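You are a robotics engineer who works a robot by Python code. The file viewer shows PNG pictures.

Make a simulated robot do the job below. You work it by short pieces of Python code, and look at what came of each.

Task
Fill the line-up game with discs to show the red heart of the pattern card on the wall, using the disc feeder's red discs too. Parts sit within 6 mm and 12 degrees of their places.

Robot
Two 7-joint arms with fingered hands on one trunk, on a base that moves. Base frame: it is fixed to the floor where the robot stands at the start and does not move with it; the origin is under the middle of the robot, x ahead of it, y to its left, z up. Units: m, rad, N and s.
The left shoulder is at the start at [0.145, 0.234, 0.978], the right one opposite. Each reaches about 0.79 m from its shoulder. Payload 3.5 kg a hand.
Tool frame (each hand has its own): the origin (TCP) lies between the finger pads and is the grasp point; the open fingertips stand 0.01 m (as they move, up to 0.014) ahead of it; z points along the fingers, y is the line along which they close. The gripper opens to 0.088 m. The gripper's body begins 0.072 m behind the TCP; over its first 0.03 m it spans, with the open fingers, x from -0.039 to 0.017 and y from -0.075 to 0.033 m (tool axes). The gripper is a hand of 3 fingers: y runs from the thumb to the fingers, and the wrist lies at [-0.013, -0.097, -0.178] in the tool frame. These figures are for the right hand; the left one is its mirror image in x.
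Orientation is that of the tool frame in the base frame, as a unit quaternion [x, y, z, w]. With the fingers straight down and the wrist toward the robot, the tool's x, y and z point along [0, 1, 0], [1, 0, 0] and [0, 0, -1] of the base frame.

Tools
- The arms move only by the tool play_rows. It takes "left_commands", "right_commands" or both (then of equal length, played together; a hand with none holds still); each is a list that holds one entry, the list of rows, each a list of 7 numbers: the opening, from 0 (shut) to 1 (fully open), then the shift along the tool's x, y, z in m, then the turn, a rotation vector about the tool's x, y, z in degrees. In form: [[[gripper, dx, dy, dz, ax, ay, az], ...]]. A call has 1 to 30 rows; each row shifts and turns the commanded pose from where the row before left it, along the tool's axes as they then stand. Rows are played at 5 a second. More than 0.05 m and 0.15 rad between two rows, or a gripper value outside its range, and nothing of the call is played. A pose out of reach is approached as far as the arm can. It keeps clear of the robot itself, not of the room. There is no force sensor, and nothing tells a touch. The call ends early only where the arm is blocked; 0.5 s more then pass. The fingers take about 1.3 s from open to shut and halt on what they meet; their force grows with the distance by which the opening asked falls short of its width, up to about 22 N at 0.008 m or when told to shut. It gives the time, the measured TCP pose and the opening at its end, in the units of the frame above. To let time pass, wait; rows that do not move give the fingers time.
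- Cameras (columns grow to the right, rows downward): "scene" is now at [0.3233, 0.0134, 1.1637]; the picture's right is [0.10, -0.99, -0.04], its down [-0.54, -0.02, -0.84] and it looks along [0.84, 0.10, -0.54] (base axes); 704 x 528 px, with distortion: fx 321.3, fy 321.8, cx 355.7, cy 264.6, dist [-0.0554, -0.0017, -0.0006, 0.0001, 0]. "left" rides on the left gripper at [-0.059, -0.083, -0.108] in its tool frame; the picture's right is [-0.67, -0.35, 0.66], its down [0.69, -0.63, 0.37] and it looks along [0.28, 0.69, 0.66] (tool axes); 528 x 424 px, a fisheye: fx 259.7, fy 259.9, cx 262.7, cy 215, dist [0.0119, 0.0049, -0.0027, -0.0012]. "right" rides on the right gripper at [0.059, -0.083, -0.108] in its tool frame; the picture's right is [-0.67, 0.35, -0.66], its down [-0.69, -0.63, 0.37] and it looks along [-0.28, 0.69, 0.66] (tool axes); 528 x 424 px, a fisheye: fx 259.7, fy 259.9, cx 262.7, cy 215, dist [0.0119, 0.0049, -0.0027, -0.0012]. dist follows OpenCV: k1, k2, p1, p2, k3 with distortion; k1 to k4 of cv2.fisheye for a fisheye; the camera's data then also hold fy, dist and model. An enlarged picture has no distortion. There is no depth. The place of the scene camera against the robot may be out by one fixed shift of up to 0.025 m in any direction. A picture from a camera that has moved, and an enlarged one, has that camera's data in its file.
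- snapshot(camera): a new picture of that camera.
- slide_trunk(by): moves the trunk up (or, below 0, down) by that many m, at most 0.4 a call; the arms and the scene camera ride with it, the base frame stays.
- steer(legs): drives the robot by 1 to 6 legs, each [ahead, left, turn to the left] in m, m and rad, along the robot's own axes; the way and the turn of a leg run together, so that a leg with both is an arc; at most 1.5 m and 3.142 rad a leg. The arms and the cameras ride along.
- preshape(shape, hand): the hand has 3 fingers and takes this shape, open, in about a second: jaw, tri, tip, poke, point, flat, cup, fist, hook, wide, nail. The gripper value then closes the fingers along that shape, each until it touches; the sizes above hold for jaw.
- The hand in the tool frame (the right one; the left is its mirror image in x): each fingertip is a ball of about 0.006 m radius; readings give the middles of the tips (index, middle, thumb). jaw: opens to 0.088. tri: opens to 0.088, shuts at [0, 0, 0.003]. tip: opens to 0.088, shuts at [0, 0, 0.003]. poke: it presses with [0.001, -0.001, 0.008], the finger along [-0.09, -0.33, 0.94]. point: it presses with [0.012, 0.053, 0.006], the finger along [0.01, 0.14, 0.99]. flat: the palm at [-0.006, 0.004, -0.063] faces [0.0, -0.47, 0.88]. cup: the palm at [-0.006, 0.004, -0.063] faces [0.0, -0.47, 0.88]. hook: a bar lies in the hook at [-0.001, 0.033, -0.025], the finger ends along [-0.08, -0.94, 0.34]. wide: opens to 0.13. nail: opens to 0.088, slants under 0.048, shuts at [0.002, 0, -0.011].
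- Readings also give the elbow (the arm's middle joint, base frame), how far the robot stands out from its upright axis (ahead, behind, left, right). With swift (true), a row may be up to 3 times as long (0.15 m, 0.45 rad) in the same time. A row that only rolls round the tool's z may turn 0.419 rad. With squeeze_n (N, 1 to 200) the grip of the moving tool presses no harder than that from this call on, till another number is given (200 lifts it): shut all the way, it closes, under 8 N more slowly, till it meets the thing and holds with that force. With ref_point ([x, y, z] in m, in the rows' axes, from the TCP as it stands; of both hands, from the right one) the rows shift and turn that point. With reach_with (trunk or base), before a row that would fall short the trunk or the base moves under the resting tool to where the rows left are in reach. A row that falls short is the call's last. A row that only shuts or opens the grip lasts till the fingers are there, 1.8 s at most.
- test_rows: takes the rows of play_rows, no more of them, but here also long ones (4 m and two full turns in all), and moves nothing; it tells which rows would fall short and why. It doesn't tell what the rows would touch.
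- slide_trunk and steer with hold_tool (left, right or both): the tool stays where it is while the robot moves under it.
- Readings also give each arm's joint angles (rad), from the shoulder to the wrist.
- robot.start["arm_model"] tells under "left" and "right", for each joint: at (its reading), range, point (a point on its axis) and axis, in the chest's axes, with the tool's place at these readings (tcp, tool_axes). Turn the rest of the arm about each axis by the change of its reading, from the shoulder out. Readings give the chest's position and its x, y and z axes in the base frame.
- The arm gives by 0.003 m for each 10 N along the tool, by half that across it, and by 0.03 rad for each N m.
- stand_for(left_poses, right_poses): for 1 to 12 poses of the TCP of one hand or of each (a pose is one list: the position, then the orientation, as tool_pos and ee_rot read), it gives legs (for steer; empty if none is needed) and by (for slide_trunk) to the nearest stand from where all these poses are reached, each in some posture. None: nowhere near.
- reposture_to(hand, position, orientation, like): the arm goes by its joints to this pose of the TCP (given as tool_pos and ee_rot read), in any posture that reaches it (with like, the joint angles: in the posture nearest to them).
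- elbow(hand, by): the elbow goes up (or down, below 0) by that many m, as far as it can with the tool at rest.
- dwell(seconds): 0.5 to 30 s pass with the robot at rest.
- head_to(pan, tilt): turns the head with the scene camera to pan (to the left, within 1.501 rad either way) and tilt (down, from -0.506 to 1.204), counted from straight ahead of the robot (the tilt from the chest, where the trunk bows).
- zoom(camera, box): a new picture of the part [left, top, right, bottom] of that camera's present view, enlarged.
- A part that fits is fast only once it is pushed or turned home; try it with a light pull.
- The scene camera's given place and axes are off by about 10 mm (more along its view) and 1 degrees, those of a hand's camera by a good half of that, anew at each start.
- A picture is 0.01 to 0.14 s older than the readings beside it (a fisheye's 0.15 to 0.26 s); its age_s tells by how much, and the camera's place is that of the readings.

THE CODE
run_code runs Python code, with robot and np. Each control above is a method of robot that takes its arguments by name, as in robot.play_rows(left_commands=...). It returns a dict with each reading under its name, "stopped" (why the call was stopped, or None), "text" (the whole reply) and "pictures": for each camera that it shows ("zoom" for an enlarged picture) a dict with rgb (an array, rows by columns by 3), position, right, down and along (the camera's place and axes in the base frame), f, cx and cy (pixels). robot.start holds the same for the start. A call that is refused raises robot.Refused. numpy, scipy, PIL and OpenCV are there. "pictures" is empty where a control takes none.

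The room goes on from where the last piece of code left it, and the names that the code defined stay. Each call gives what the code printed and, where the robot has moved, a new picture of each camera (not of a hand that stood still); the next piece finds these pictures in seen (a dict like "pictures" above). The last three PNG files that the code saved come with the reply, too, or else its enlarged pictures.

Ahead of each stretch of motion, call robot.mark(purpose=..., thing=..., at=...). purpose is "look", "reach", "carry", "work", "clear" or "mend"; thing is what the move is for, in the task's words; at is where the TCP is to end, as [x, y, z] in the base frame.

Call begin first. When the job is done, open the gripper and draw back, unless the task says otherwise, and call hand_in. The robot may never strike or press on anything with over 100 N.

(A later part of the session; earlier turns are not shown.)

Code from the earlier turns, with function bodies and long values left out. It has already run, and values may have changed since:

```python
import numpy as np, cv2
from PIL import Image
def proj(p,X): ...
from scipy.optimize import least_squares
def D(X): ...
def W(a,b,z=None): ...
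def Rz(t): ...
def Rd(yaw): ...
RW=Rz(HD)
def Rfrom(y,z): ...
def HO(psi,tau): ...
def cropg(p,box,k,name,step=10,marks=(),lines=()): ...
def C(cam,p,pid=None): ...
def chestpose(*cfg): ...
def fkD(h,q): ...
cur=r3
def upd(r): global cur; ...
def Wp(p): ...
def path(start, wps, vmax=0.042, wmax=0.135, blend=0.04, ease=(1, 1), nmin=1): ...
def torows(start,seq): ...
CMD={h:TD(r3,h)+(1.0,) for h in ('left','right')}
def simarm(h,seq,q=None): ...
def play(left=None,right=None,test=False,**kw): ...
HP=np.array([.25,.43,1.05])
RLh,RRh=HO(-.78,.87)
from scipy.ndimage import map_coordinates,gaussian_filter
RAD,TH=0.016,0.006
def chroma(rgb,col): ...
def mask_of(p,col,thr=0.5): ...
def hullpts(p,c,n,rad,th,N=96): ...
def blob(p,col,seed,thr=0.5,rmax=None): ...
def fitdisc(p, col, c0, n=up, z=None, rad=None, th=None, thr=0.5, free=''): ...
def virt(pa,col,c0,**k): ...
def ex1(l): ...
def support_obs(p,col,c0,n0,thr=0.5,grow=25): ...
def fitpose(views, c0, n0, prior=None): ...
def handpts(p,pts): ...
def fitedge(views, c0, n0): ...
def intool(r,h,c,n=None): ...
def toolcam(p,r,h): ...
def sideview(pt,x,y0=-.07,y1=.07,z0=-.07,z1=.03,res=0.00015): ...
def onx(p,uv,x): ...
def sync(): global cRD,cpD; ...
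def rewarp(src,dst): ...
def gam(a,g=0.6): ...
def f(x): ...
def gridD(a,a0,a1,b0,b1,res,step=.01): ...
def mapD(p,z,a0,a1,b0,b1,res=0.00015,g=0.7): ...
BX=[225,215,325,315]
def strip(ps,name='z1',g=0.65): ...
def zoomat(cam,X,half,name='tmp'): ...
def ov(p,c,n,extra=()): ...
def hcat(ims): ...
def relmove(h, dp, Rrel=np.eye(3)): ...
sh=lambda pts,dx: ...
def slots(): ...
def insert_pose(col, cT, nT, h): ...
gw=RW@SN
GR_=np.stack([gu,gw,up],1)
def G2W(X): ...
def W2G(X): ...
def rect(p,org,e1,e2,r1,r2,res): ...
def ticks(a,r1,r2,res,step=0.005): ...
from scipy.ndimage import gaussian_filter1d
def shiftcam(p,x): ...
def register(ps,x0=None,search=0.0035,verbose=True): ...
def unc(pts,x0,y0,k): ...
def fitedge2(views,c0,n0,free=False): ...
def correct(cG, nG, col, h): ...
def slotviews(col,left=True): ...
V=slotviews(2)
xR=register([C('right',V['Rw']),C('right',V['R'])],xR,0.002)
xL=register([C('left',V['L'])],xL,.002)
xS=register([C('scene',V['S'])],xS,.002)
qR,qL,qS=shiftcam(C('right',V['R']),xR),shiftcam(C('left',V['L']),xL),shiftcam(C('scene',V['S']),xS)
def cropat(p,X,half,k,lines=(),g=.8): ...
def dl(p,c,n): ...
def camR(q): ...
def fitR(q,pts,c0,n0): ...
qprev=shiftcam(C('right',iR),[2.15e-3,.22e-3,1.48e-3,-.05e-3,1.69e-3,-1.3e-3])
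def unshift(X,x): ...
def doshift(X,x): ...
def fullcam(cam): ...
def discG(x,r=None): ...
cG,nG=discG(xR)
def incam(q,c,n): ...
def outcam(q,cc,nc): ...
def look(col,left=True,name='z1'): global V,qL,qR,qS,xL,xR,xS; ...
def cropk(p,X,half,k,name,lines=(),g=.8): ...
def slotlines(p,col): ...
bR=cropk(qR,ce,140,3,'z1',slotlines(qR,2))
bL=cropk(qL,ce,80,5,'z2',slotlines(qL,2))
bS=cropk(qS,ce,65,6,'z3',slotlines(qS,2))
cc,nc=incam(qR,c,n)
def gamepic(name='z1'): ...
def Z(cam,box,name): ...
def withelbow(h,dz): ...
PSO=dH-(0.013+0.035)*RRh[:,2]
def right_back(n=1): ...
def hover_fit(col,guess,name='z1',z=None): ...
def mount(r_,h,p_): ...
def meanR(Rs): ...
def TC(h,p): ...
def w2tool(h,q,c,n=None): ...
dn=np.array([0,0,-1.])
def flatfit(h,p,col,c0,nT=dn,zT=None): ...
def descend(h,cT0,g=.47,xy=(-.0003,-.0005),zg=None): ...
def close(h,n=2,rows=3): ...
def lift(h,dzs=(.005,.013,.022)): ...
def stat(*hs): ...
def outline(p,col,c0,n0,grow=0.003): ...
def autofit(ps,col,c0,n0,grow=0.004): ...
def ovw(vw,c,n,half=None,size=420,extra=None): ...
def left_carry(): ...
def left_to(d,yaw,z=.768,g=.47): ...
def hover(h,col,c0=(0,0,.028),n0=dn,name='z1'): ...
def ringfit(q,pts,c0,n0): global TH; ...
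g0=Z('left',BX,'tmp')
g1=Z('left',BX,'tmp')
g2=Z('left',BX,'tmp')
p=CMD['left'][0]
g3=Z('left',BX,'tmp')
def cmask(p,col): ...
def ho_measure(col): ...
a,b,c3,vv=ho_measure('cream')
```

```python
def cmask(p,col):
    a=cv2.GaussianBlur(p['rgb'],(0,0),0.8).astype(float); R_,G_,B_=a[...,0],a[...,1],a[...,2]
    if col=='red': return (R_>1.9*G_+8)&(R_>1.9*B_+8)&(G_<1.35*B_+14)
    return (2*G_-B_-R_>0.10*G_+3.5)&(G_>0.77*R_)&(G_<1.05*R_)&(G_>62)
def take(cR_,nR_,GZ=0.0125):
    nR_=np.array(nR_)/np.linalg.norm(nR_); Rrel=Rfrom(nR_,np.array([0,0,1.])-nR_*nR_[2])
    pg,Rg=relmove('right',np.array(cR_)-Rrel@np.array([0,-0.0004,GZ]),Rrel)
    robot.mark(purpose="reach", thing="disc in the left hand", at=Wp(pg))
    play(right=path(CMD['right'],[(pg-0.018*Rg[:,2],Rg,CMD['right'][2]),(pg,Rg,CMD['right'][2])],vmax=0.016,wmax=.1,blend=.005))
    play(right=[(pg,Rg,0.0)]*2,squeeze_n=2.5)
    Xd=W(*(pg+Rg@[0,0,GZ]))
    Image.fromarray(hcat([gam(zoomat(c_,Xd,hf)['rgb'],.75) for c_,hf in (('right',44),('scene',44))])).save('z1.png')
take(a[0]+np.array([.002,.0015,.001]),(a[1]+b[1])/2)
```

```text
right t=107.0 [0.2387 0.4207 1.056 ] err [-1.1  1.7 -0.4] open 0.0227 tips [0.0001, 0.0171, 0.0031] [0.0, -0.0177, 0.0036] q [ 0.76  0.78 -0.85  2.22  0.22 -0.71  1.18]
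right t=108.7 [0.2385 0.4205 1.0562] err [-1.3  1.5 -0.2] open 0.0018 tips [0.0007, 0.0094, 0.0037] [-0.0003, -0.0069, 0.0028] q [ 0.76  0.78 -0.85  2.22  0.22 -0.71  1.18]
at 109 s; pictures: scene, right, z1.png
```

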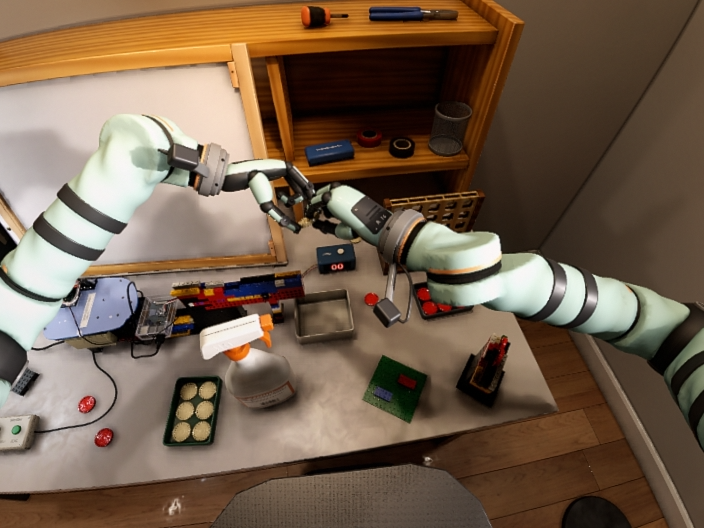

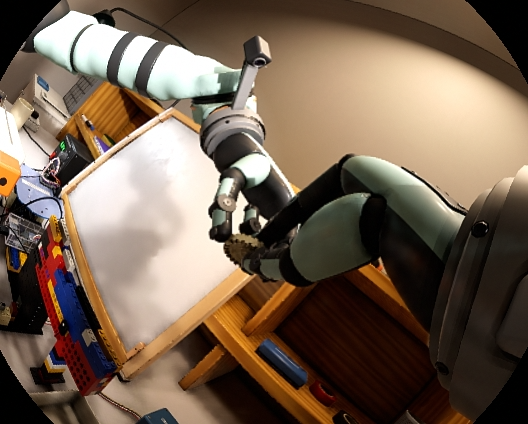

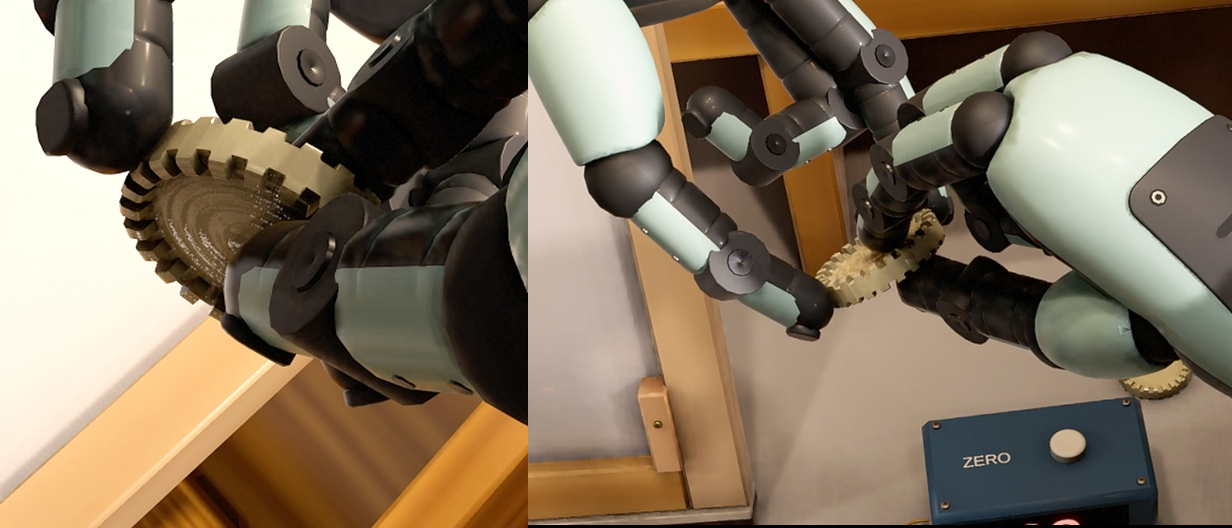

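```python
def give(col,cT=(.0015,.0003,.013),nT=(.01,1,.02),h=0.006,colour='cream'):
    pl_,Rl_,_=CMD['left']
    robot.mark(purpose="clear", thing=colour+" disc", at=Wp(HP-0.03*RLh[:,2]+0.03*RLh[:,0]))
    play(left=[(pl_,Rl_,.47),(pl_-0.008*Rl_[:,2]+0.004*Rl_[:,0],Rl_,.47),(pl_-0.02*Rl_[:,2]+0.016*Rl_[:,0],Rl_,.47),(pl_-0.03*Rl_[:,2]+0.03*Rl_[:,0],Rl_,.47)])
    toslot(col,cT,nT,h,colour)
def toslot(col,cT,nT,h,colour,via=()):
    global cc,nc
    pi_,Ri=insert_pose(col,cT,nT,h); pi_=pi_+OFF
    robot.mark(purpose="carry", thing=colour+" disc to column %d"%col, at=Wp(pi_-np.array([0,0,h+.01])))
    sync(); seq=path(CMD['right'],list(via)+[(pi_+np.array([-0.004,0.008,.05]),Ri,0),(pi_+np.array([0,0,.015]),Ri,0),(pi_,Ri,0)],vmax=0.036,blend=.02); simarm('right',seq)
    play(right=seq,squeeze_n=2.5)
    cc,nc=incam(TC('right',V['R']),np.array(cT)+np.array([.001,.001,.001]),np.array(nT)/np.linalg.norm(nT))
OFF=np.array([0,0,0.])
def gamemask(p):
    m=np.zeros(p['rgb'].shape[:2],np.uint8)
    B=np.array([(u,w,v) for u in (-.106,.106) for w in (-.0088,.0088) for v in (0.0003,-.06)])
    X=G2W(B); d_=(X-p['position'])@p['along']
    if d_.min()<0.02:
        uc=W2G(p['position'])[0]; B[:,0]=np.clip(B[:,0],uc-.03,None); X=G2W(B)
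    cv2.fillConvexPoly(m,cv2.convexHull(np.round(proj(p,X)).astype(np.int32)),1); return m
def outline2(p,col,c0,n0,grow):
    m=cmask(p,col).astype(np.uint8); mm=np.zeros_like(m)
    cv2.fillConvexPoly(mm,cv2.convexHull(np.round(hullpts(p,c0,n0,RAD+grow,TH+2*grow)).astype(np.int32)),1); m&=mm
    gm=gamemask(p) if col=='cream' else np.zeros_like(m); m&=1-gm
    m=cv2.morphologyEx(m,cv2.MORPH_OPEN,np.ones((3,3),np.uint8))
    n,lab,st,ce_=cv2.connectedComponentsWithStats(m); big=st[1:,4].max()
    ys,xs=np.nonzero(np.isin(lab,[i for i in range(1,n) if st[i,4]>0.04*big]))
    hv=cv2.convexHull(np.stack([xs,ys],1).astype(np.int32))[:,0]
    gd=cv2.dilate(gm,np.ones((5,5),np.uint8)); hv=hv[gd[hv[:,1],hv[:,0]]==0].astype(float)
    d_=hv-proj(p,c0); return hv+0.5*d_/np.linalg.norm(d_,axis=1)[:,None]
def edgefit(ps,c,n,col,its=(0.0022,0.0012,0.0007)):
    # outermost colour edge along the outline's normals, one point per tooth; fingers' stretches left out
    for sr in its:
        vw=[]
        for p in ps:
            img=cv2.GaussianBlur(p['rgb'],(0,0),0.7).astype(float); lg=np.log(img+12)
            hp=hullpts(p,c,n,RAD,TH,240); hl=cv2.convexHull(hp.astype(np.float32))[:,0].astype(float)
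            seg=np.linalg.norm(np.roll(hl,-1,0)-hl,axis=1); S=np.concatenate([[0],np.cumsum(seg)]); hl2=np.vstack([hl,hl[:1]])
            N=24*8; t=np.linspace(0,S[-1],N,endpoint=False); P=np.stack([np.interp(t,S,hl2[:,0]),np.interp(t,S,hl2[:,1])],1)
            Tn=np.roll(P,-1,0)-np.roll(P,1,0); Nn=np.stack([Tn[:,1],-Tn[:,0]],1); Nn/=np.linalg.norm(Nn,axis=1)[:,None]; Nn*=np.sign(((P-P.mean(0))*Nn).sum(1))[:,None]
            ppm=p['f']/((c-p['position'])@p['along']); ds=np.arange(-sr*ppm-2,sr*ppm+2.01,0.5)
            Q=P[:,None]+ds[None,:,None]*Nn[:,None]
            pr=np.stack([map_coordinates(lg[...,k],[Q[...,1],Q[...,0]],order=1,mode='nearest') for k in range(3)],-1)
            dm=map_coordinates(disclike(img,col).astype(float),[Q[...,1],Q[...,0]],order=1,mode='nearest')
            g=np.linalg.norm(pr[:,4:]-pr[:,:-4],axis=2); inside=dm[:,:-4]; outside=dm[:,4:]
            sc=g*(inside>0.5)*np.where(outside>0.5,0.45,1.0); j=sc.argmax(1); best=sc.max(1); off=ds[2:-2][j]
            pts=[]
            for k in range(0,N,8):
                ii=[i for i in range(k,k+8) if best[i]>0.22 and 0<j[i]<sc.shape[1]-1]
                if len(ii)>=3:
                    ii.sort(key=lambda i:-off[i]); i=ii[1]; pts.append(P[i]+off[i]*Nn[i])
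            if len(pts)>3: vw.append((p,np.array(pts)))
        c,n,_,_,e=fitedge3(vw,c,n)
    return c,n,e,vw
def disclike(a,col):
    R_,G_,B_=a[...,0],a[...,1],a[...,2]
    if col=='red': return (R_>1.8*G_+6)&(R_>1.8*B_+6)&(G_<1.45*B_+14)
    return (2*G_-B_-R_>0.04*G_+1)&(G_>0.72*R_)&(G_<1.05*R_)&(G_>45)&(B_<0.82*G_)
def fitedge3(views,c0,n0):
    n0=np.array(n0,float); u=np.cross(n0,[1,.1,.2]); u/=np.linalg.norm(u); v=np.cross(n0,u)
    A=np.linspace(0,2*np.pi,240,endpoint=False); DD=np.stack([np.cos(A),np.sin(A)],1)
    def un(x):
        n=n0+x[3]*u+x[4]*v; return x[:3],n/np.linalg.norm(n),RAD,TH
    def f(x):
        c,n,_,_=un(x); o=[]
        for p,pts in views:
            h=(hullpts(p,c,n,RAD,TH,120)@DD.T).max(0); o.append((np.array(pts)@DD.T-h).max(1)/(p['f']/((c-p['position'])@p['along']))/0.00015)
        return np.concatenate(o+[x[3:5]/0.3])
    so=least_squares(f,list(c0)+[0,0],x_scale=[1e-3]*3+[.05]*2,loss='soft_l1')
    so=least_squares(f,so.x,x_scale=[1e-3]*3+[.05]*2,loss='cauchy')
    return un(so.x)+(np.median(np.abs(so.fun))*0.15,)
def look(col,colour='cream',left=True,name='z1',fit=True):
    global V,xR,xL,xS,qR,qL,qS,cc,nc,cG,nG
    V=slotviews(col,left)
    xR=register([C('right',V['Rw']),C('right',V['R'])],xR,0.0035,False); qR=shiftcam(C('right',V['R']),xR)
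    xS=register([C('scene',V['S'])],xS,.003,False); qS=shiftcam(C('scene',V['S']),xS); ps=[qR,qS]
    if left: xL=register([C('left',V['L'])],xL,.0035,False); qL=shiftcam(C('left',V['L']),xL); ps=[qR,qL,qS]
    c,n=outcam(qR,cc,nc); vw=[(p,[]) for p in ps]; e=0
    if fit:
        c,n,e,vw=edgefit(ps,c,n,colour,(0.003,0.0018,0.001,0.0007)); cc,nc=incam(qR,c,n)
    cG,nG=W2G(c),n@GR_
    print('disc mm',np.round(cG*1e3-[37*(col-3),0,0],2),'n',np.round(nG,3),'foot w %.2f h %.2f'%((cG[1]+RAD*nG[2])*1e3,(cG[2]-RAD)*1e3),'med %.2f'%e,'reg',np.round(xR[:3]*1e3,1),np.round(xL[:3]*1e3,1),np.round(xS[:3]*1e3,1))
    Image.fromarray(hcat(ovw(vw,c,n,extra=lambda p:slotlines(p,col)))).save(name+'.png')
give(4); look(4)
```

```text
left t=111.6 [0.2773 0.46   1.0464] err [-2.5 -0.1 -0. ] open 0.0402 tips [0.0003, 0.027, 0.0043] [-0.0001, -0.0277, 0.0032] q [ 0.95  0.69 -0.54  1.51  2.19 -1.42  0.65]
right 12 rows; bottle 0.099 margin 0.29 err 0.0002 |q6| 0.74 dq 0.14 [ 1.15  1.   -1.03  1.45  1.29 -1.17  1.07] elbow [ 0.04 -0.01  1.15]
right t=114.4 [0.3945 0.1344 0.9543] err [-0.1 -1.9 -2.5] open 0.0011 tips [0.0013, 0.008, 0.0041] [-0.0003, -0.0069, 0.0028] q [ 1.13  1.   -1.02  1.44  1.28 -1.16  1.05]
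disc mm [ 3.8   3.22 18.97] n [-0.011  1.     0.008] foot w 3.35 h 2.97 med 0.11 reg [ 1.2 -0.3  3.3] [-2.9 -1.4  3.4] [ 0.5  0.7 -1.4]
at 114 s; pictures: scene, right, left, z1.png
```

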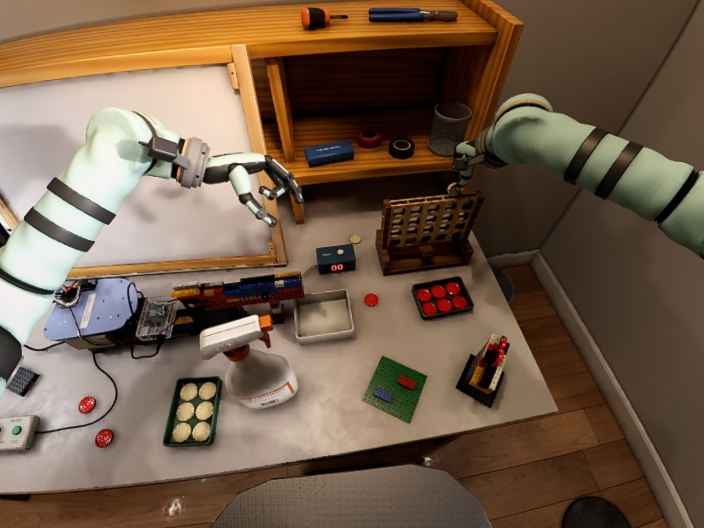

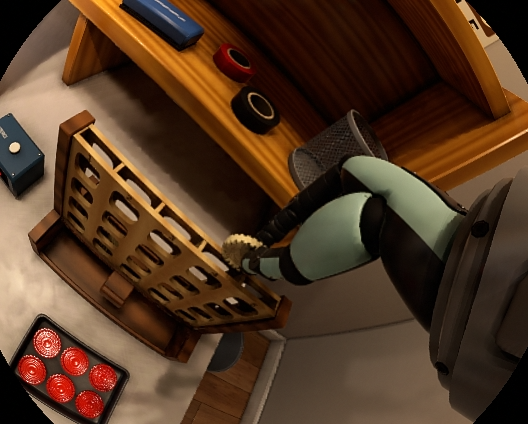

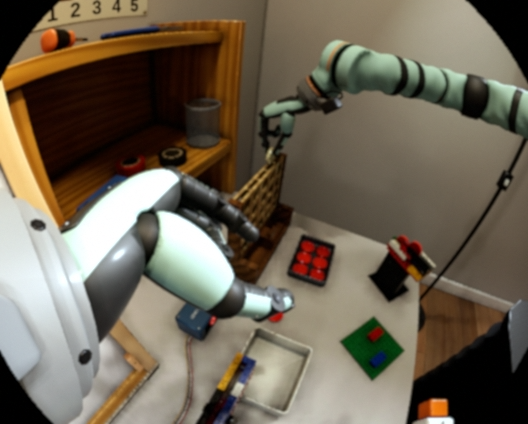

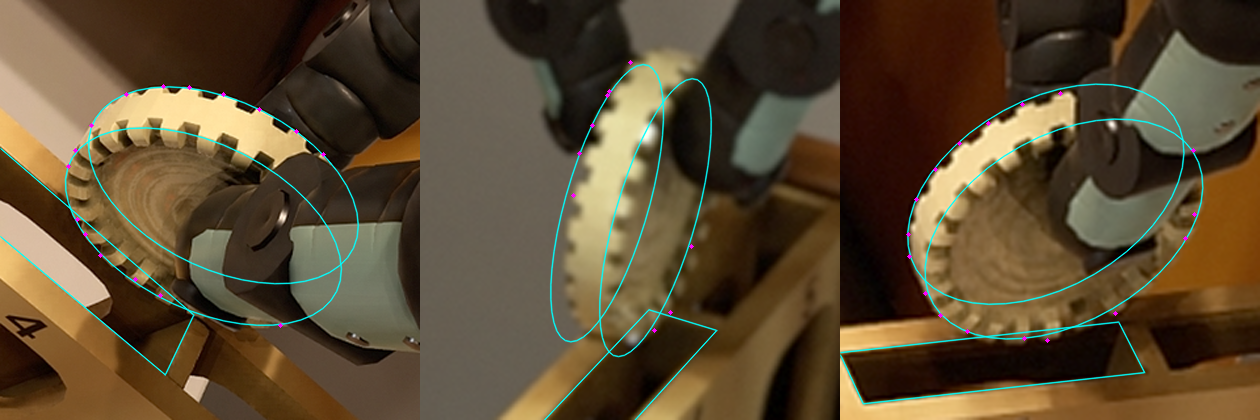

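```python
def inliers(vw,c,n,tol=0.00025):
    A=np.linspace(0,2*np.pi,240,endpoint=False); DD=np.stack([np.cos(A),np.sin(A)],1); o=[]
    for p,pts in vw:
        h=(hullpts(p,c,n,RAD,TH,120)@DD.T).max(0); r_=(np.array(pts)@DD.T-h).max(1)/(p['f']/((c-p['position'])@p['along'])); o.append(float(np.exp(-(r_/tol)**2/2).sum()))
    return o
def bestfit(ps,c,n,colour,verbose=False):
    c1,n1,_,_=edgefit(ps[:1],c,n,colour,(0.003,0.0015))
    ray_=(c1-ps[0]['position']); ray_/=np.linalg.norm(ray_); c1=c1+ray_*((c-c1)@ray_); out=[]
    for k in (-.005,-.0025,0,.0025):
        try:
            c2,n2,e,vw=edgefit(ps,c1+k*ray_,n,colour,(0.0013,0.0009,0.0007)); sc=inliers(vw,c2,n2); out.append((sum(sc),c2,n2,e,vw))
            if verbose: print(k,np.round(W2G(c2)*1e3,1),np.round(n2@GR_,3),np.round(sc,1))
        except Exception as ex: pass
    return max(out,key=lambda t:t[0])[1:]
def look(col,colour='cream',left=True,name='z1',fit=True,verbose=False):
    global V,xR,xL,xS,qR,qL,qS,cc,nc,cG,nG
    V=slotviews(col,left)
    xR=register([C('right',V['Rw']),C('right',V['R'])],xR,0.0035,verbose); qR=shiftcam(C('right',V['R']),xR)
    xS=register([C('scene',V['S'])],xS,.003,verbose); qS=shiftcam(C('scene',V['S']),xS); ps=[qR,qS]
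    if left: xL=register([C('left',V['L'])],xL,.0035,verbose); qL=shiftcam(C('left',V['L']),xL); ps=[qR,qL,qS]
    c,n=outcam(qR,cc,nc); vw=[(p,[]) for p in ps]; e=0
    if fit:
        c,n,e,vw=bestfit(ps,c,n,colour,verbose); cc,nc=incam(qR,c,n)
    cG,nG=W2G(c),n@GR_
    print('disc mm',np.round(cG*1e3-[37*(col-3),0,0],2),'n',np.round(nG,3),'foot w %.2f h %.2f'%((cG[1]+RAD*nG[2])*1e3,(cG[2]-RAD)*1e3),'med %.2f'%e)
    Image.fromarray(hcat(ovw(vw,c,n,extra=lambda p:slotlines(p,col)))).save(name+'.png')
look(4,verbose=True)
```

```text
reg [ 1.21 -0.35  3.25 -0.    0.65 -1.23] n 3 5 rms mm 0.01
reg [ 0.61  0.96 -1.6  -0.1   0.32 -0.89] n 7 4 rms mm 0.11
reg [-3.08 -1.5   3.49 -0.01 -2.   -2.11] n 7 3 rms mm 0.03
-0.005 [40.7  3.2 19. ] [-0.023  1.     0.003] [12.4  3.7 11.4]
-0.0025 [40.6  2.8 19.3] [-0.009  1.    -0.005] [12.5  5.8  9.7]
0 [40.8  3.5 18.8] [-0.04   0.999  0.011] [13.5  6.6 11.9]
0.0025 [41.1  4.  18.1] [-0.026  1.     0.007] [14.   4.4 13.5]
disc mm [ 3.79  3.48 18.76] n [-0.04   0.999  0.011] foot w 3.65 h 2.76 med 0.12
at 114 s; pictures: z1.png
```

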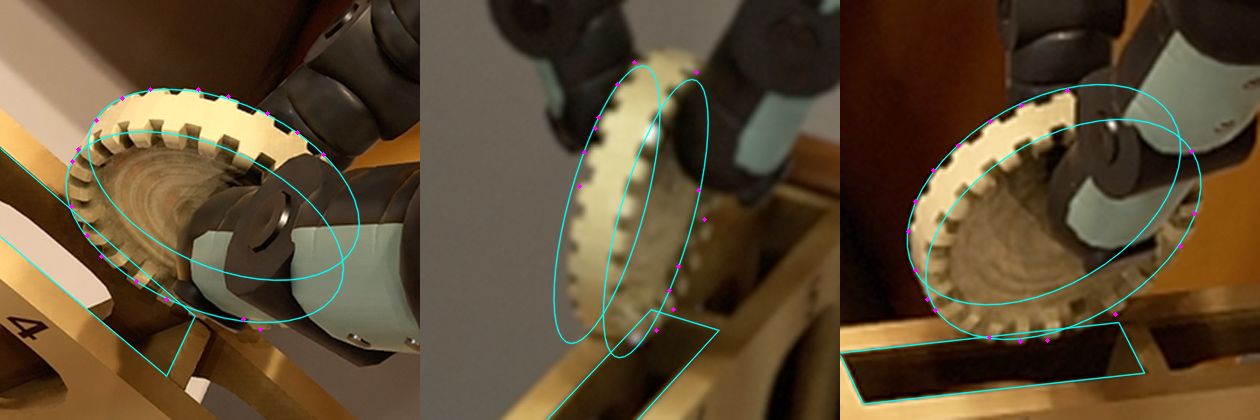

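```python
BIAS={}
def fitedge3(views,c0,n0):
    n0=np.array(n0,float); u=np.cross(n0,[1,.1,.2]); u/=np.linalg.norm(u); v=np.cross(n0,u); m=len(views)
    A=np.linspace(0,2*np.pi,240,endpoint=False); DD=np.stack([np.cos(A),np.sin(A)],1)
    def un(x):
        n=n0+x[3]*u+x[4]*v; return x[:3],n/np.linalg.norm(n),RAD,TH
    def f(x):
        c,n,_,_=un(x); o=[]
        for i,(p,pts) in enumerate(views):
            h=(hullpts(p,c,n,RAD,TH,120)@DD.T).max(0); o.append(((np.array(pts)@DD.T-h).max(1)/(p['f']/((c-p['position'])@p['along']))-x[5+i])/0.00015)
        return np.concatenate(o+[x[3:5]/0.2,x[5:]/(0.0004 if m>1 else 1e-5)])
    xs=[1e-3]*3+[.05]*2+[1e-4]*m
    so=least_squares(f,list(c0)+[0,0]+[0]*m,x_scale=xs,loss='soft_l1')
    so=least_squares(f,so.x,x_scale=xs,loss='cauchy')
    BIAS['b']=so.x[5:]
    return un(so.x)+(np.median(np.abs(so.fun))*0.15,)
def inliers(vw,c,n,tol=0.00025):
    A=np.linspace(0,2*np.pi,240,endpoint=False); DD=np.stack([np.cos(A),np.sin(A)],1); o=[]
    for (p,pts),b_ in zip(vw,BIAS['b']):
        h=(hullpts(p,c,n,RAD,TH,120)@DD.T).max(0); r_=(np.array(pts)@DD.T-h).max(1)/(p['f']/((c-p['position'])@p['along']))-b_; o.append(float(np.exp(-(r_/tol)**2/2).sum()))
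    return o
look(4,verbose=True); print(BIAS)
```

```text
reg [ 1.22 -0.32  3.25 -0.    0.84 -1.96] n 3 5 rms mm 0.02
reg [ 0.51  0.75 -1.43 -0.02  1.07 -1.08] n 6 4 rms mm 0.04
reg [-2.99 -1.45  3.42 -0.02 -2.07 -1.96] n 7 3 rms mm 0.04
-0.005 [38.9  0.9 22. ] [ 0.018  0.998 -0.062] [12.3  6.6]
-0.0025 [38.7  1.  22.1] [ 0.022  0.998 -0.063] [11.8  6.3]
0 [41.   3.6 18.5] [-0.03   0.999  0.018] [14.   5.9 12.6]
0.0025 [41.3  4.1 18. ] [-0.013  1.     0.015] [14.1  5.4 14.3]
disc mm [ 4.27  4.07 17.95] n [-0.013  1.     0.015] foot w 4.31 h 1.95 med 0.07
{'b': array([ 0.0001, -0.0003, -0.0001])}
at 114 s; pictures: z1.png
```

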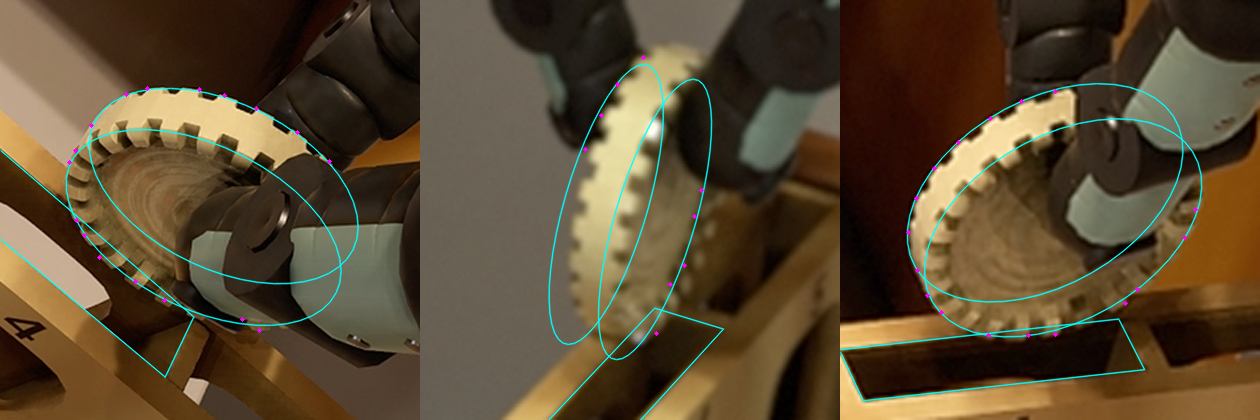

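```python
def maskfit(ps,c,n,colour,grows=(0.005,0.0018,0.001)):
    for g in grows:
        vw=[(p,outline2(p,colour,c,n,g)) for p in ps]; c,n,_,_,e=fitedge3(vw,c,n)
    return c,n,e,vw
c0=G2W((.038,.001,.021))
c,n,e,vw=maskfit([qR,qL,qS],c0,gw,'cream'); print(W2G(c)*1e3,n@GR_,e,BIAS)
A=hcat(ovw(vw,c,n,extra=lambda p:slotlines(p,4)))
c2,n2,e,vw=edgefit([qR,qL,qS],c,n,'cream',(0.0009,0.0007)); print(W2G(c2)*1e3,n2@GR_,e,BIAS,[len(v[1]) for v in vw])
Image.fromarray(np.vstack([A,hcat(ovw(vw,c2,n2,extra=lambda p:slotlines(p,4)))])).save('z1.png')
```

```text
[43.4829  5.9621 20.4349] [-0.1513  0.9591  0.2391] 0.15434813309262863 {'b': array([0.0012, 0.    , 0.0014])}
[41.1436  4.4961 21.325 ] [-0.056   0.9856  0.1598] 0.13658096890466653 {'b': array([-0.0005, -0.0001, -0.0009])} [11, 9, 13]
at 114 s; pictures: z1.png
```

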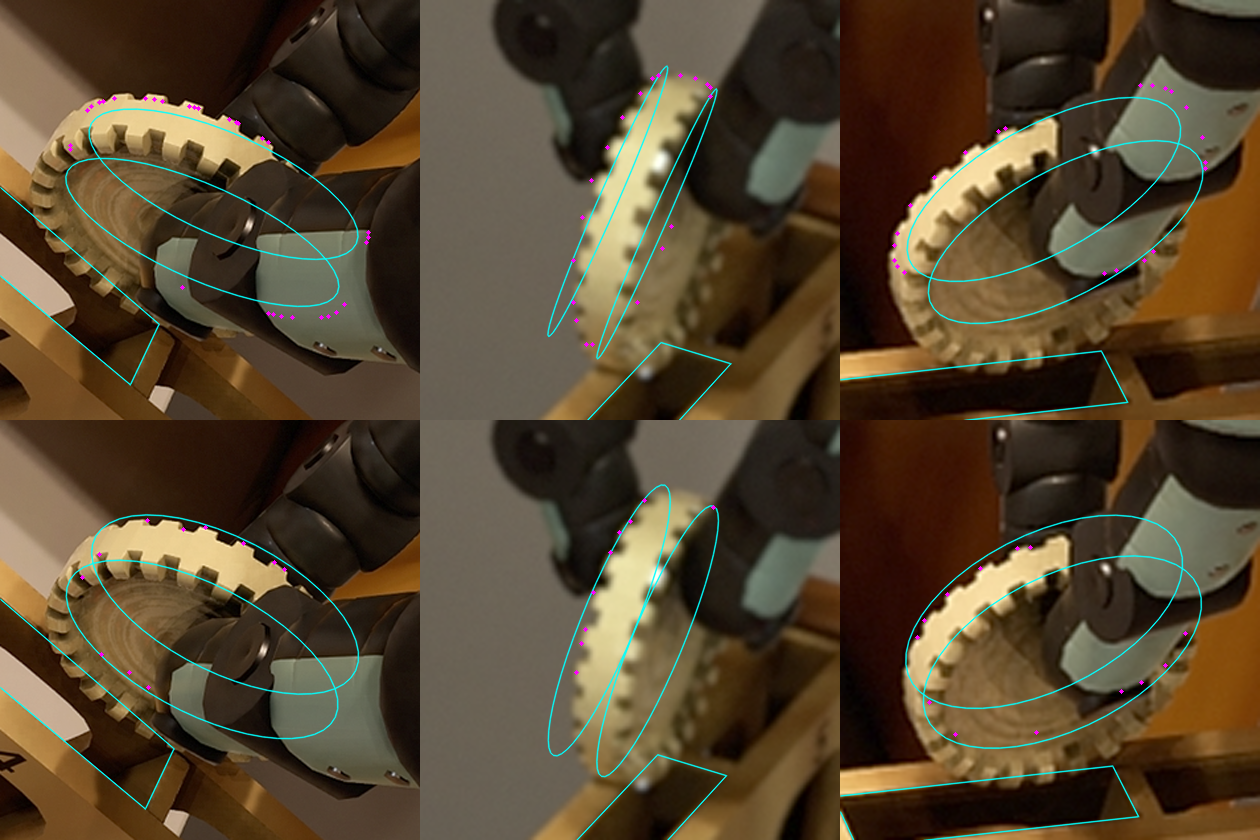

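```python
def cmask(p,col):
    a=cv2.GaussianBlur(p['rgb'],(0,0),0.8).astype(float); R_,G_,B_=a[...,0],a[...,1],a[...,2]
    if col=='red': return (R_>1.9*G_+8)&(R_>1.9*B_+8)&(G_<1.35*B_+14)
    return (2*G_-B_-R_>0.10*G_+3.5)&(G_>0.77*R_)&(G_<1.02*R_)&(G_>62)&(B_<0.82*G_)
def ringpts(p,c,n,N=200):
    hl=cv2.convexHull(hullpts(p,c,n,RAD,TH,160).astype(np.float32))[:,0].astype(float)
    seg=np.linalg.norm(np.roll(hl,-1,0)-hl,axis=1); S=np.concatenate([[0],np.cumsum(seg)]); h2=np.vstack([hl,hl[:1]])
    t=np.linspace(0,S[-1],N,endpoint=False); P=np.stack([np.interp(t,S,h2[:,0]),np.interp(t,S,h2[:,1])],1)
    Tn=np.roll(P,-1,0)-np.roll(P,1,0); Nn=np.stack([Tn[:,1],-Tn[:,0]],1); Nn/=np.linalg.norm(Nn,axis=1)[:,None]; Nn*=np.sign(((P-P.mean(0))*Nn).sum(1))[:,None]
    return P,Nn,p['f']/((c-p['position'])@p['along'])
def bestfit(ps,c,n,colour,verbose=False):
    c1,n1,e,v1=edgefit(ps[:1],c,n,colour,(0.003,0.0015,0.0008))
    if len(ps)<3: return c1,n1,e,v1+[(ps[-1],[])]
    ray_=(c1-ps[0]['position']); ray_/=np.linalg.norm(ray_); pL=ps[1]
    m=gaussian_filter(cmask(pL,colour).astype(float),0.7); ok=1-(gamemask(pL) if colour=='cream' else 0*m)
    ks=np.arange(-.009,.005,.0002); sc=[]
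    for k in ks:
        P,Nn,ppm=ringpts(pL,c1+k*ray_,n1); g=lambda im,d:map_coordinates(im.astype(float),[(P+d*ppm*Nn)[:,1],(P+d*ppm*Nn)[:,0]],order=1)
        sc.append(((g(m,-.0004)+.5*g(m,-.0012)-2*g(m,.0004)-g(m,.0012))*g(ok,0)).sum())
    k=ks[int(np.argmax(gaussian_filter1d(np.array(sc),1)))]; c2=c1+k*ray_
    if verbose: print('R alone',np.round(W2G(c1)*1e3,1),np.round(n1@GR_,3),'depth shift %.1f'%(k*1e3),np.round(W2G(c2)*1e3,1))
    c3,n3,e,vw=edgefit(ps[:2],c2,n1,colour,(0.0008,0.0007))
    return c3,n3,e,vw+[(ps[2],[])]
look(4,verbose=True); print(BIAS)
```

```text
reg [ 1.22 -0.34  3.23 -0.    0.86 -1.58] n 3 5 rms mm 0.01
reg [ 0.43  0.59 -1.28 -0.    1.38 -0.82] n 6 4 rms mm 0.01
reg [-2.91 -1.41  3.37 -0.02 -2.12 -1.79] n 7 3 rms mm 0.05
R alone [40.2  2.1 20.6] [-0.013  0.999  0.033] depth shift -0.2 [40.2  2.  20.7]
disc mm [ 1.9   0.96 22.05] n [ 0.004  0.999 -0.043] foot w 0.28 h 6.05 med 0.09
{'b': array([-0.001 , -0.0001])}
at 114 s; pictures: z1.png
```

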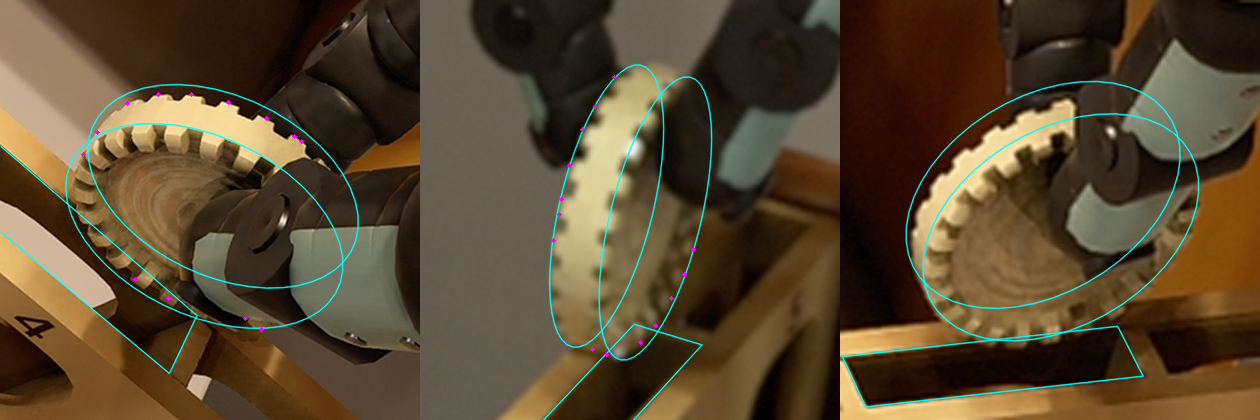

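```python
ce=G2W((.039,0.001,.021))
def trio(ce,col,name='z1'):
    global bR,bL,bS
    def cr(p,half,k):
        uv=proj(p,ce); h,w=p['rgb'].shape[:2]; x0=int(np.clip(uv[0]-half,0,w-2*half)); y0=int(np.clip(uv[1]-half,0,h-2*half))
        return cropg(dict(rgb=gam(p['rgb'],.7)),(x0,y0,x0+2*half,y0+2*half),k,None,lines=slotlines(p,col)),(x0,y0,k)
    A,bR=cr(qR,125,3); B,bL=cr(qL,62,6); Image.fromarray(hcat([A,B])).save(name+'.png')
trio(ce,4)
```

```text
at 114 s; pictures: z1.png
```

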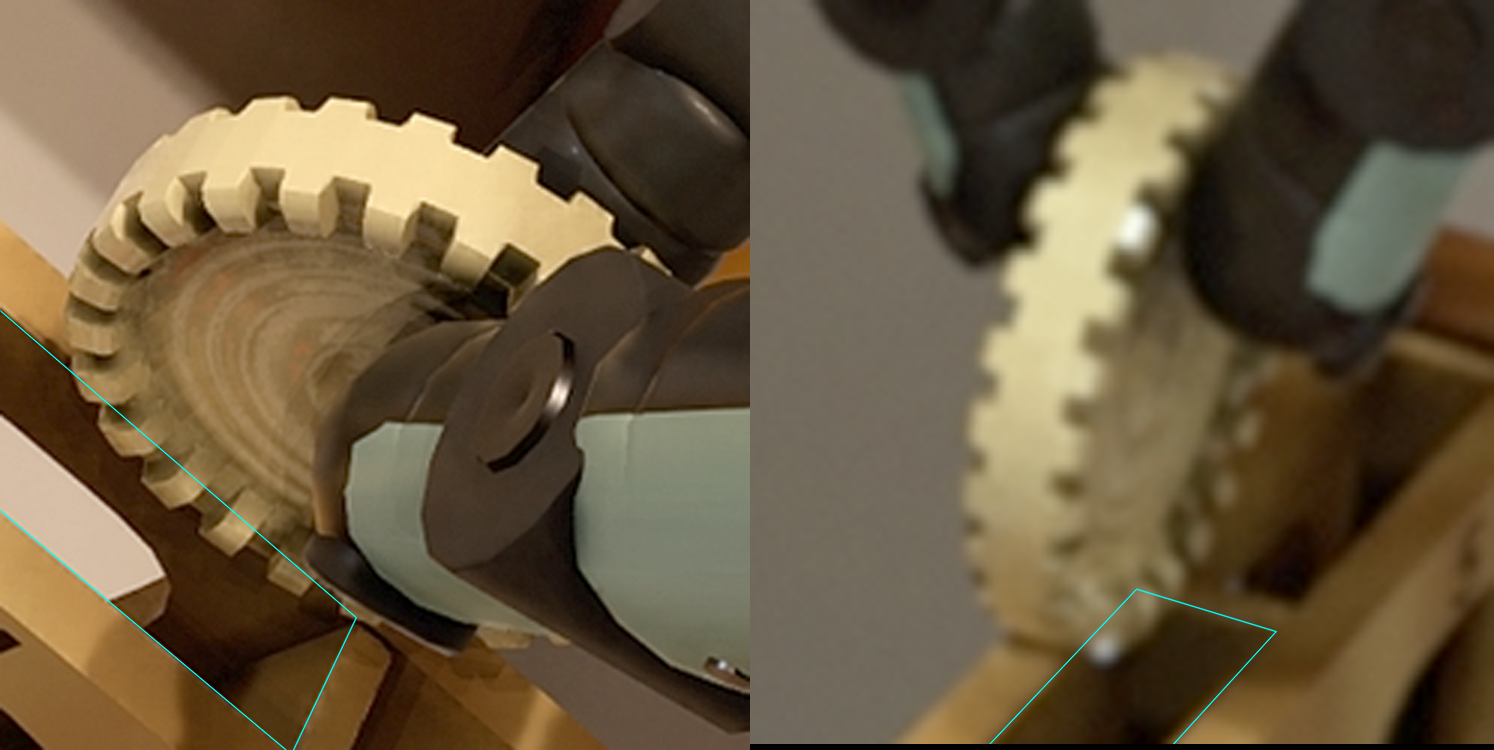

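```python
eR=unc([(63,322),(68,280),(86,240),(120,188),(160,138),(202,111),(252,98),(292,97),(334,98),(370,102),(415,113),(454,126),(500,144),(538,162),(581,193),(612,218),(650,249),(670,274),(70,365),(80,396),(99,428),(121,456),(142,484),(170,510),(200,535),(232,556),(268,577),(303,595),(340,612),(490,648),(528,646),(562,641)],*bR)
eL=unc(sh([(963,500),(967,430),(982,352),(1002,277),(1024,205),(1055,143),(1090,90),(1130,62),(1165,55),(1215,65),(1245,85),(965,555),(980,600),(1010,635),(1060,652),(1105,664),(1150,632),(1183,588),(1208,545),(1236,495),(1258,430),(1272,365)],750),*bL)
for nm,vw,fr in (('RL free',[(qR,eR),(qL,eL)],True),('RL',[(qR,eR),(qL,eL)],False),('R',[(qR,eR)],False),('R free',[(qR,eR)],True),('L',[(qL,eL)],False)):
    c,n,r_,t_,e=fitedge2(vw,ce,gw,fr); print(nm,np.round(W2G(c)*1e3,2),n@GR_,round(r_*1e3,2),round(t_*1e3,2),round(e,2),'tool',*outcam(TC('right',V['R']),*incam(qR,c,n)))
print('first disc tool',outcam(TC('right',V['R']),*incam(qprev,G2W(np.array([-38.0,0.2,25.8])*1e-3),GR_@np.array([-.015,.998,.055]))))
```

```text
RL free [39.77  1.32 21.24] [ 0.0105  0.9998 -0.0143] 15.79 5.43 0.89 tool [0.0017 0.0019 0.0136] [-0.0027  0.9994  0.0338]
RL [40.02  1.37 21.25] [-0.0055  0.9999  0.0147] 16.0 6.0 1.02 tool [0.0015 0.0019 0.0136] [0.0135 0.9999 0.0048]
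R [40.95  3.33 18.6 ] [ 0.0035  1.     -0.0027] 16.0 6.0 0.36 tool [0.0006 0.0039 0.0163] [0.0044 0.9997 0.0221]
R free [40.38  2.38 19.83] [ 0.0066  0.9999 -0.0103] 15.9 5.65 0.35 tool [0.0011 0.0029 0.0151] [0.0012 0.9996 0.0298]
L [38.7   0.97 22.2 ] [-0.0014  0.9997 -0.0249] 16.0 6.0 0.51 tool [0.0028 0.0015 0.0127] [0.0092 0.999  0.0444]
first disc tool (array([0.0039, 0.0016, 0.0135]), array([0.0236, 0.999 , 0.0278]))
at 114 s; pictures: none, as the robot has not moved
```

```python
import inspect
print(CMD['right'][0],OFF,PSO); stat()
print(W2G(ce)*1e3, cG*1e3,nG)
trio(ce,4)
strip([seen['scene']],'z2',1.0)
Image.fromarray(hcat([gam(V['S']['rgb'],.75),gam(V['Rw']['rgb'],.75)])).save('z3.png')
```

```text
[0.3945 0.1363 0.9568] [0. 0. 0.] [0.2239 0.4036 1.0815]
left t=114.4 [0.2772 0.4596 1.0465] err [-2.5 -0.5  0.1] open 0.0402 tips [0.0003, 0.027, 0.0043] [-0.0001, -0.0277, 0.0032] q [ 0.95  0.69 -0.54  1.51  2.19 -1.41  0.64]
right t=114.4 [0.3945 0.1344 0.9543] err [-0.1 -1.9 -2.5] open 0.0011 tips [0.0013, 0.008, 0.0041] [-0.0003, -0.0069, 0.0028] q [ 1.13  1.   -1.02  1.44  1.28 -1.16  1.05]
[39.  1. 21.] [38.901   0.9646 22.0519] [ 0.0042  0.9991 -0.0426]
at 114 s; pictures: z1.png, z2.png, z3.png
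```

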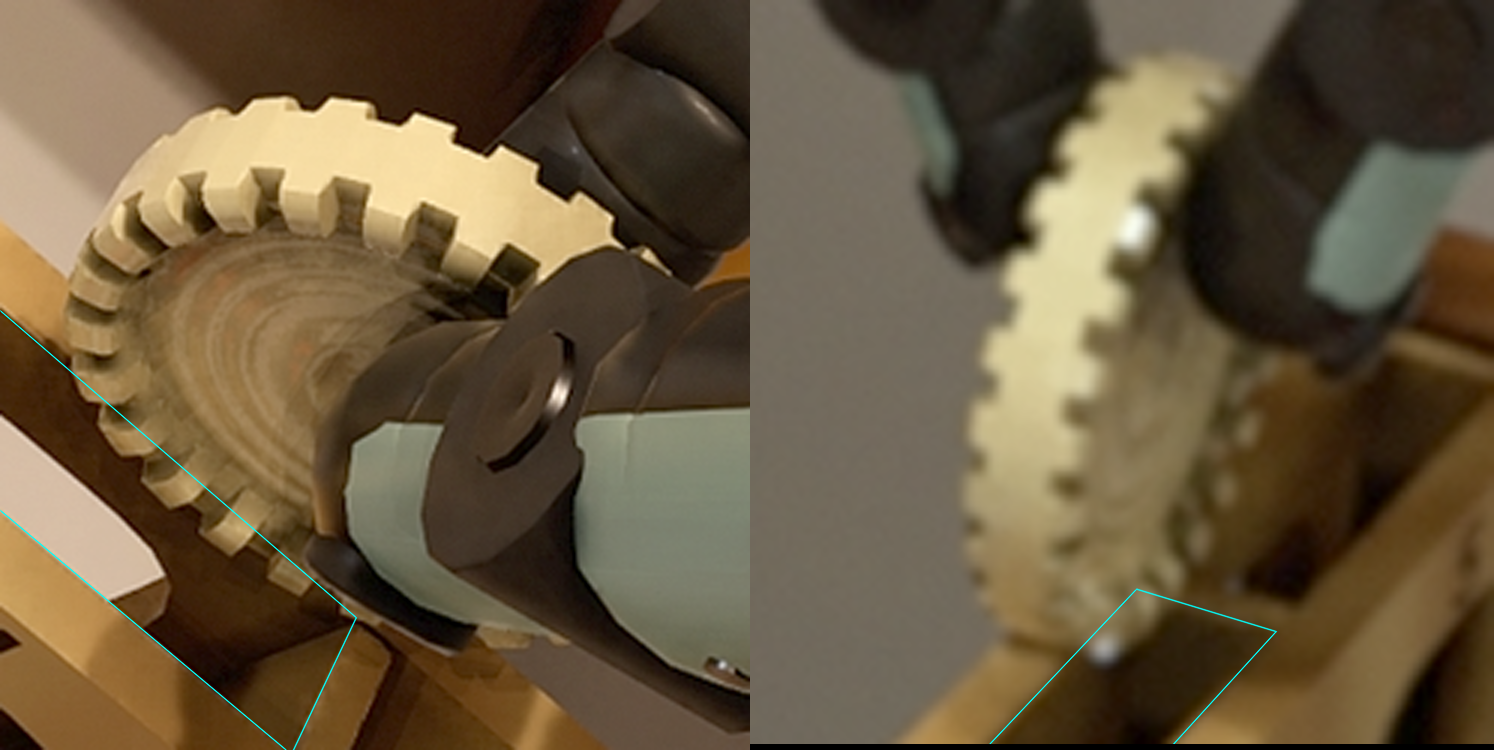

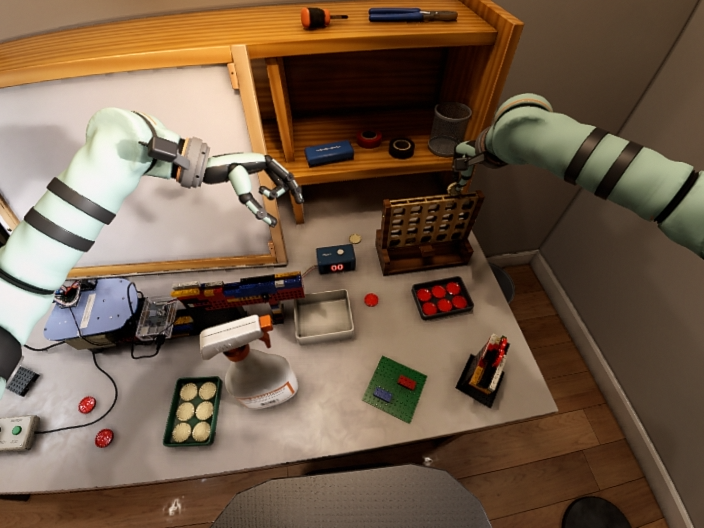

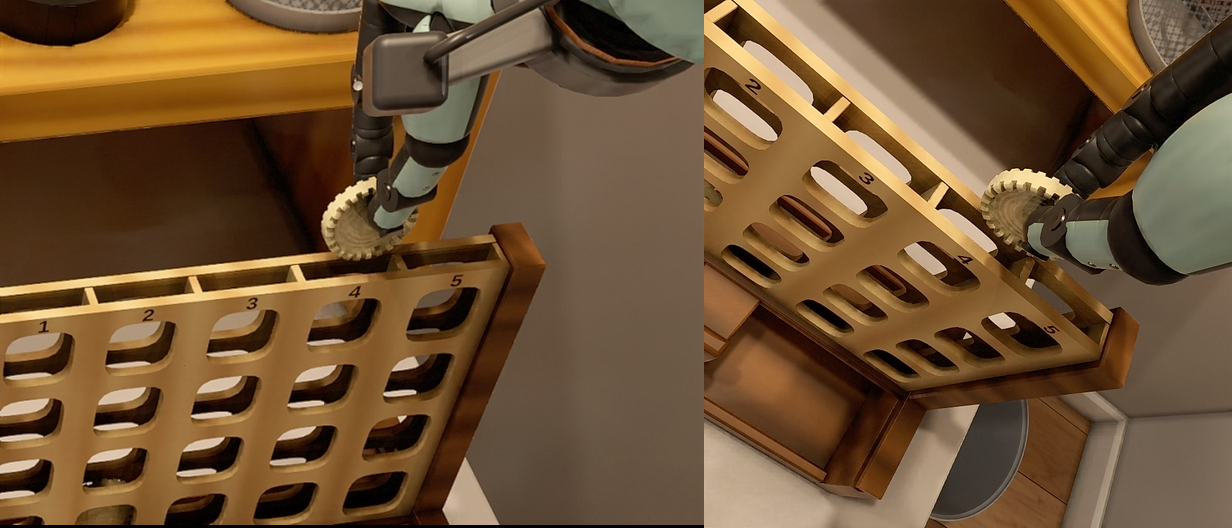

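```python
p,R,g=CMD['right']
tp=p+np.array([-0.0012,0.0023,-0.0035])
robot.mark(purpose="carry", thing="cream disc to column 4", at=Wp(tp-np.array([0,0,.010])))
play(right=[(p+np.array([-0.0012,0.0023,-0.001]),R,0),(tp,R,0)],squeeze_n=2.5)
look(4,fit=False)
ce=G2W((.037,0,.018)); trio(ce,4,'z2')
```

```text
right t=115.3 [0.3944 0.1393 0.9523] err [ 1.1  0.7 -1. ] open 0.0 tips [0.0013, 0.008, 0.0041] [-0.0012, -0.0073, 0.0034] q [ 1.13  0.99 -1.02  1.44  1.27 -1.16  1.06]
disc mm [-0.96  0.93 18.41] n [ 0.006  0.999 -0.043] foot w 0.24 h 2.41 med 0.00
at 115 s; pictures: scene, z1.png, z2.png
```

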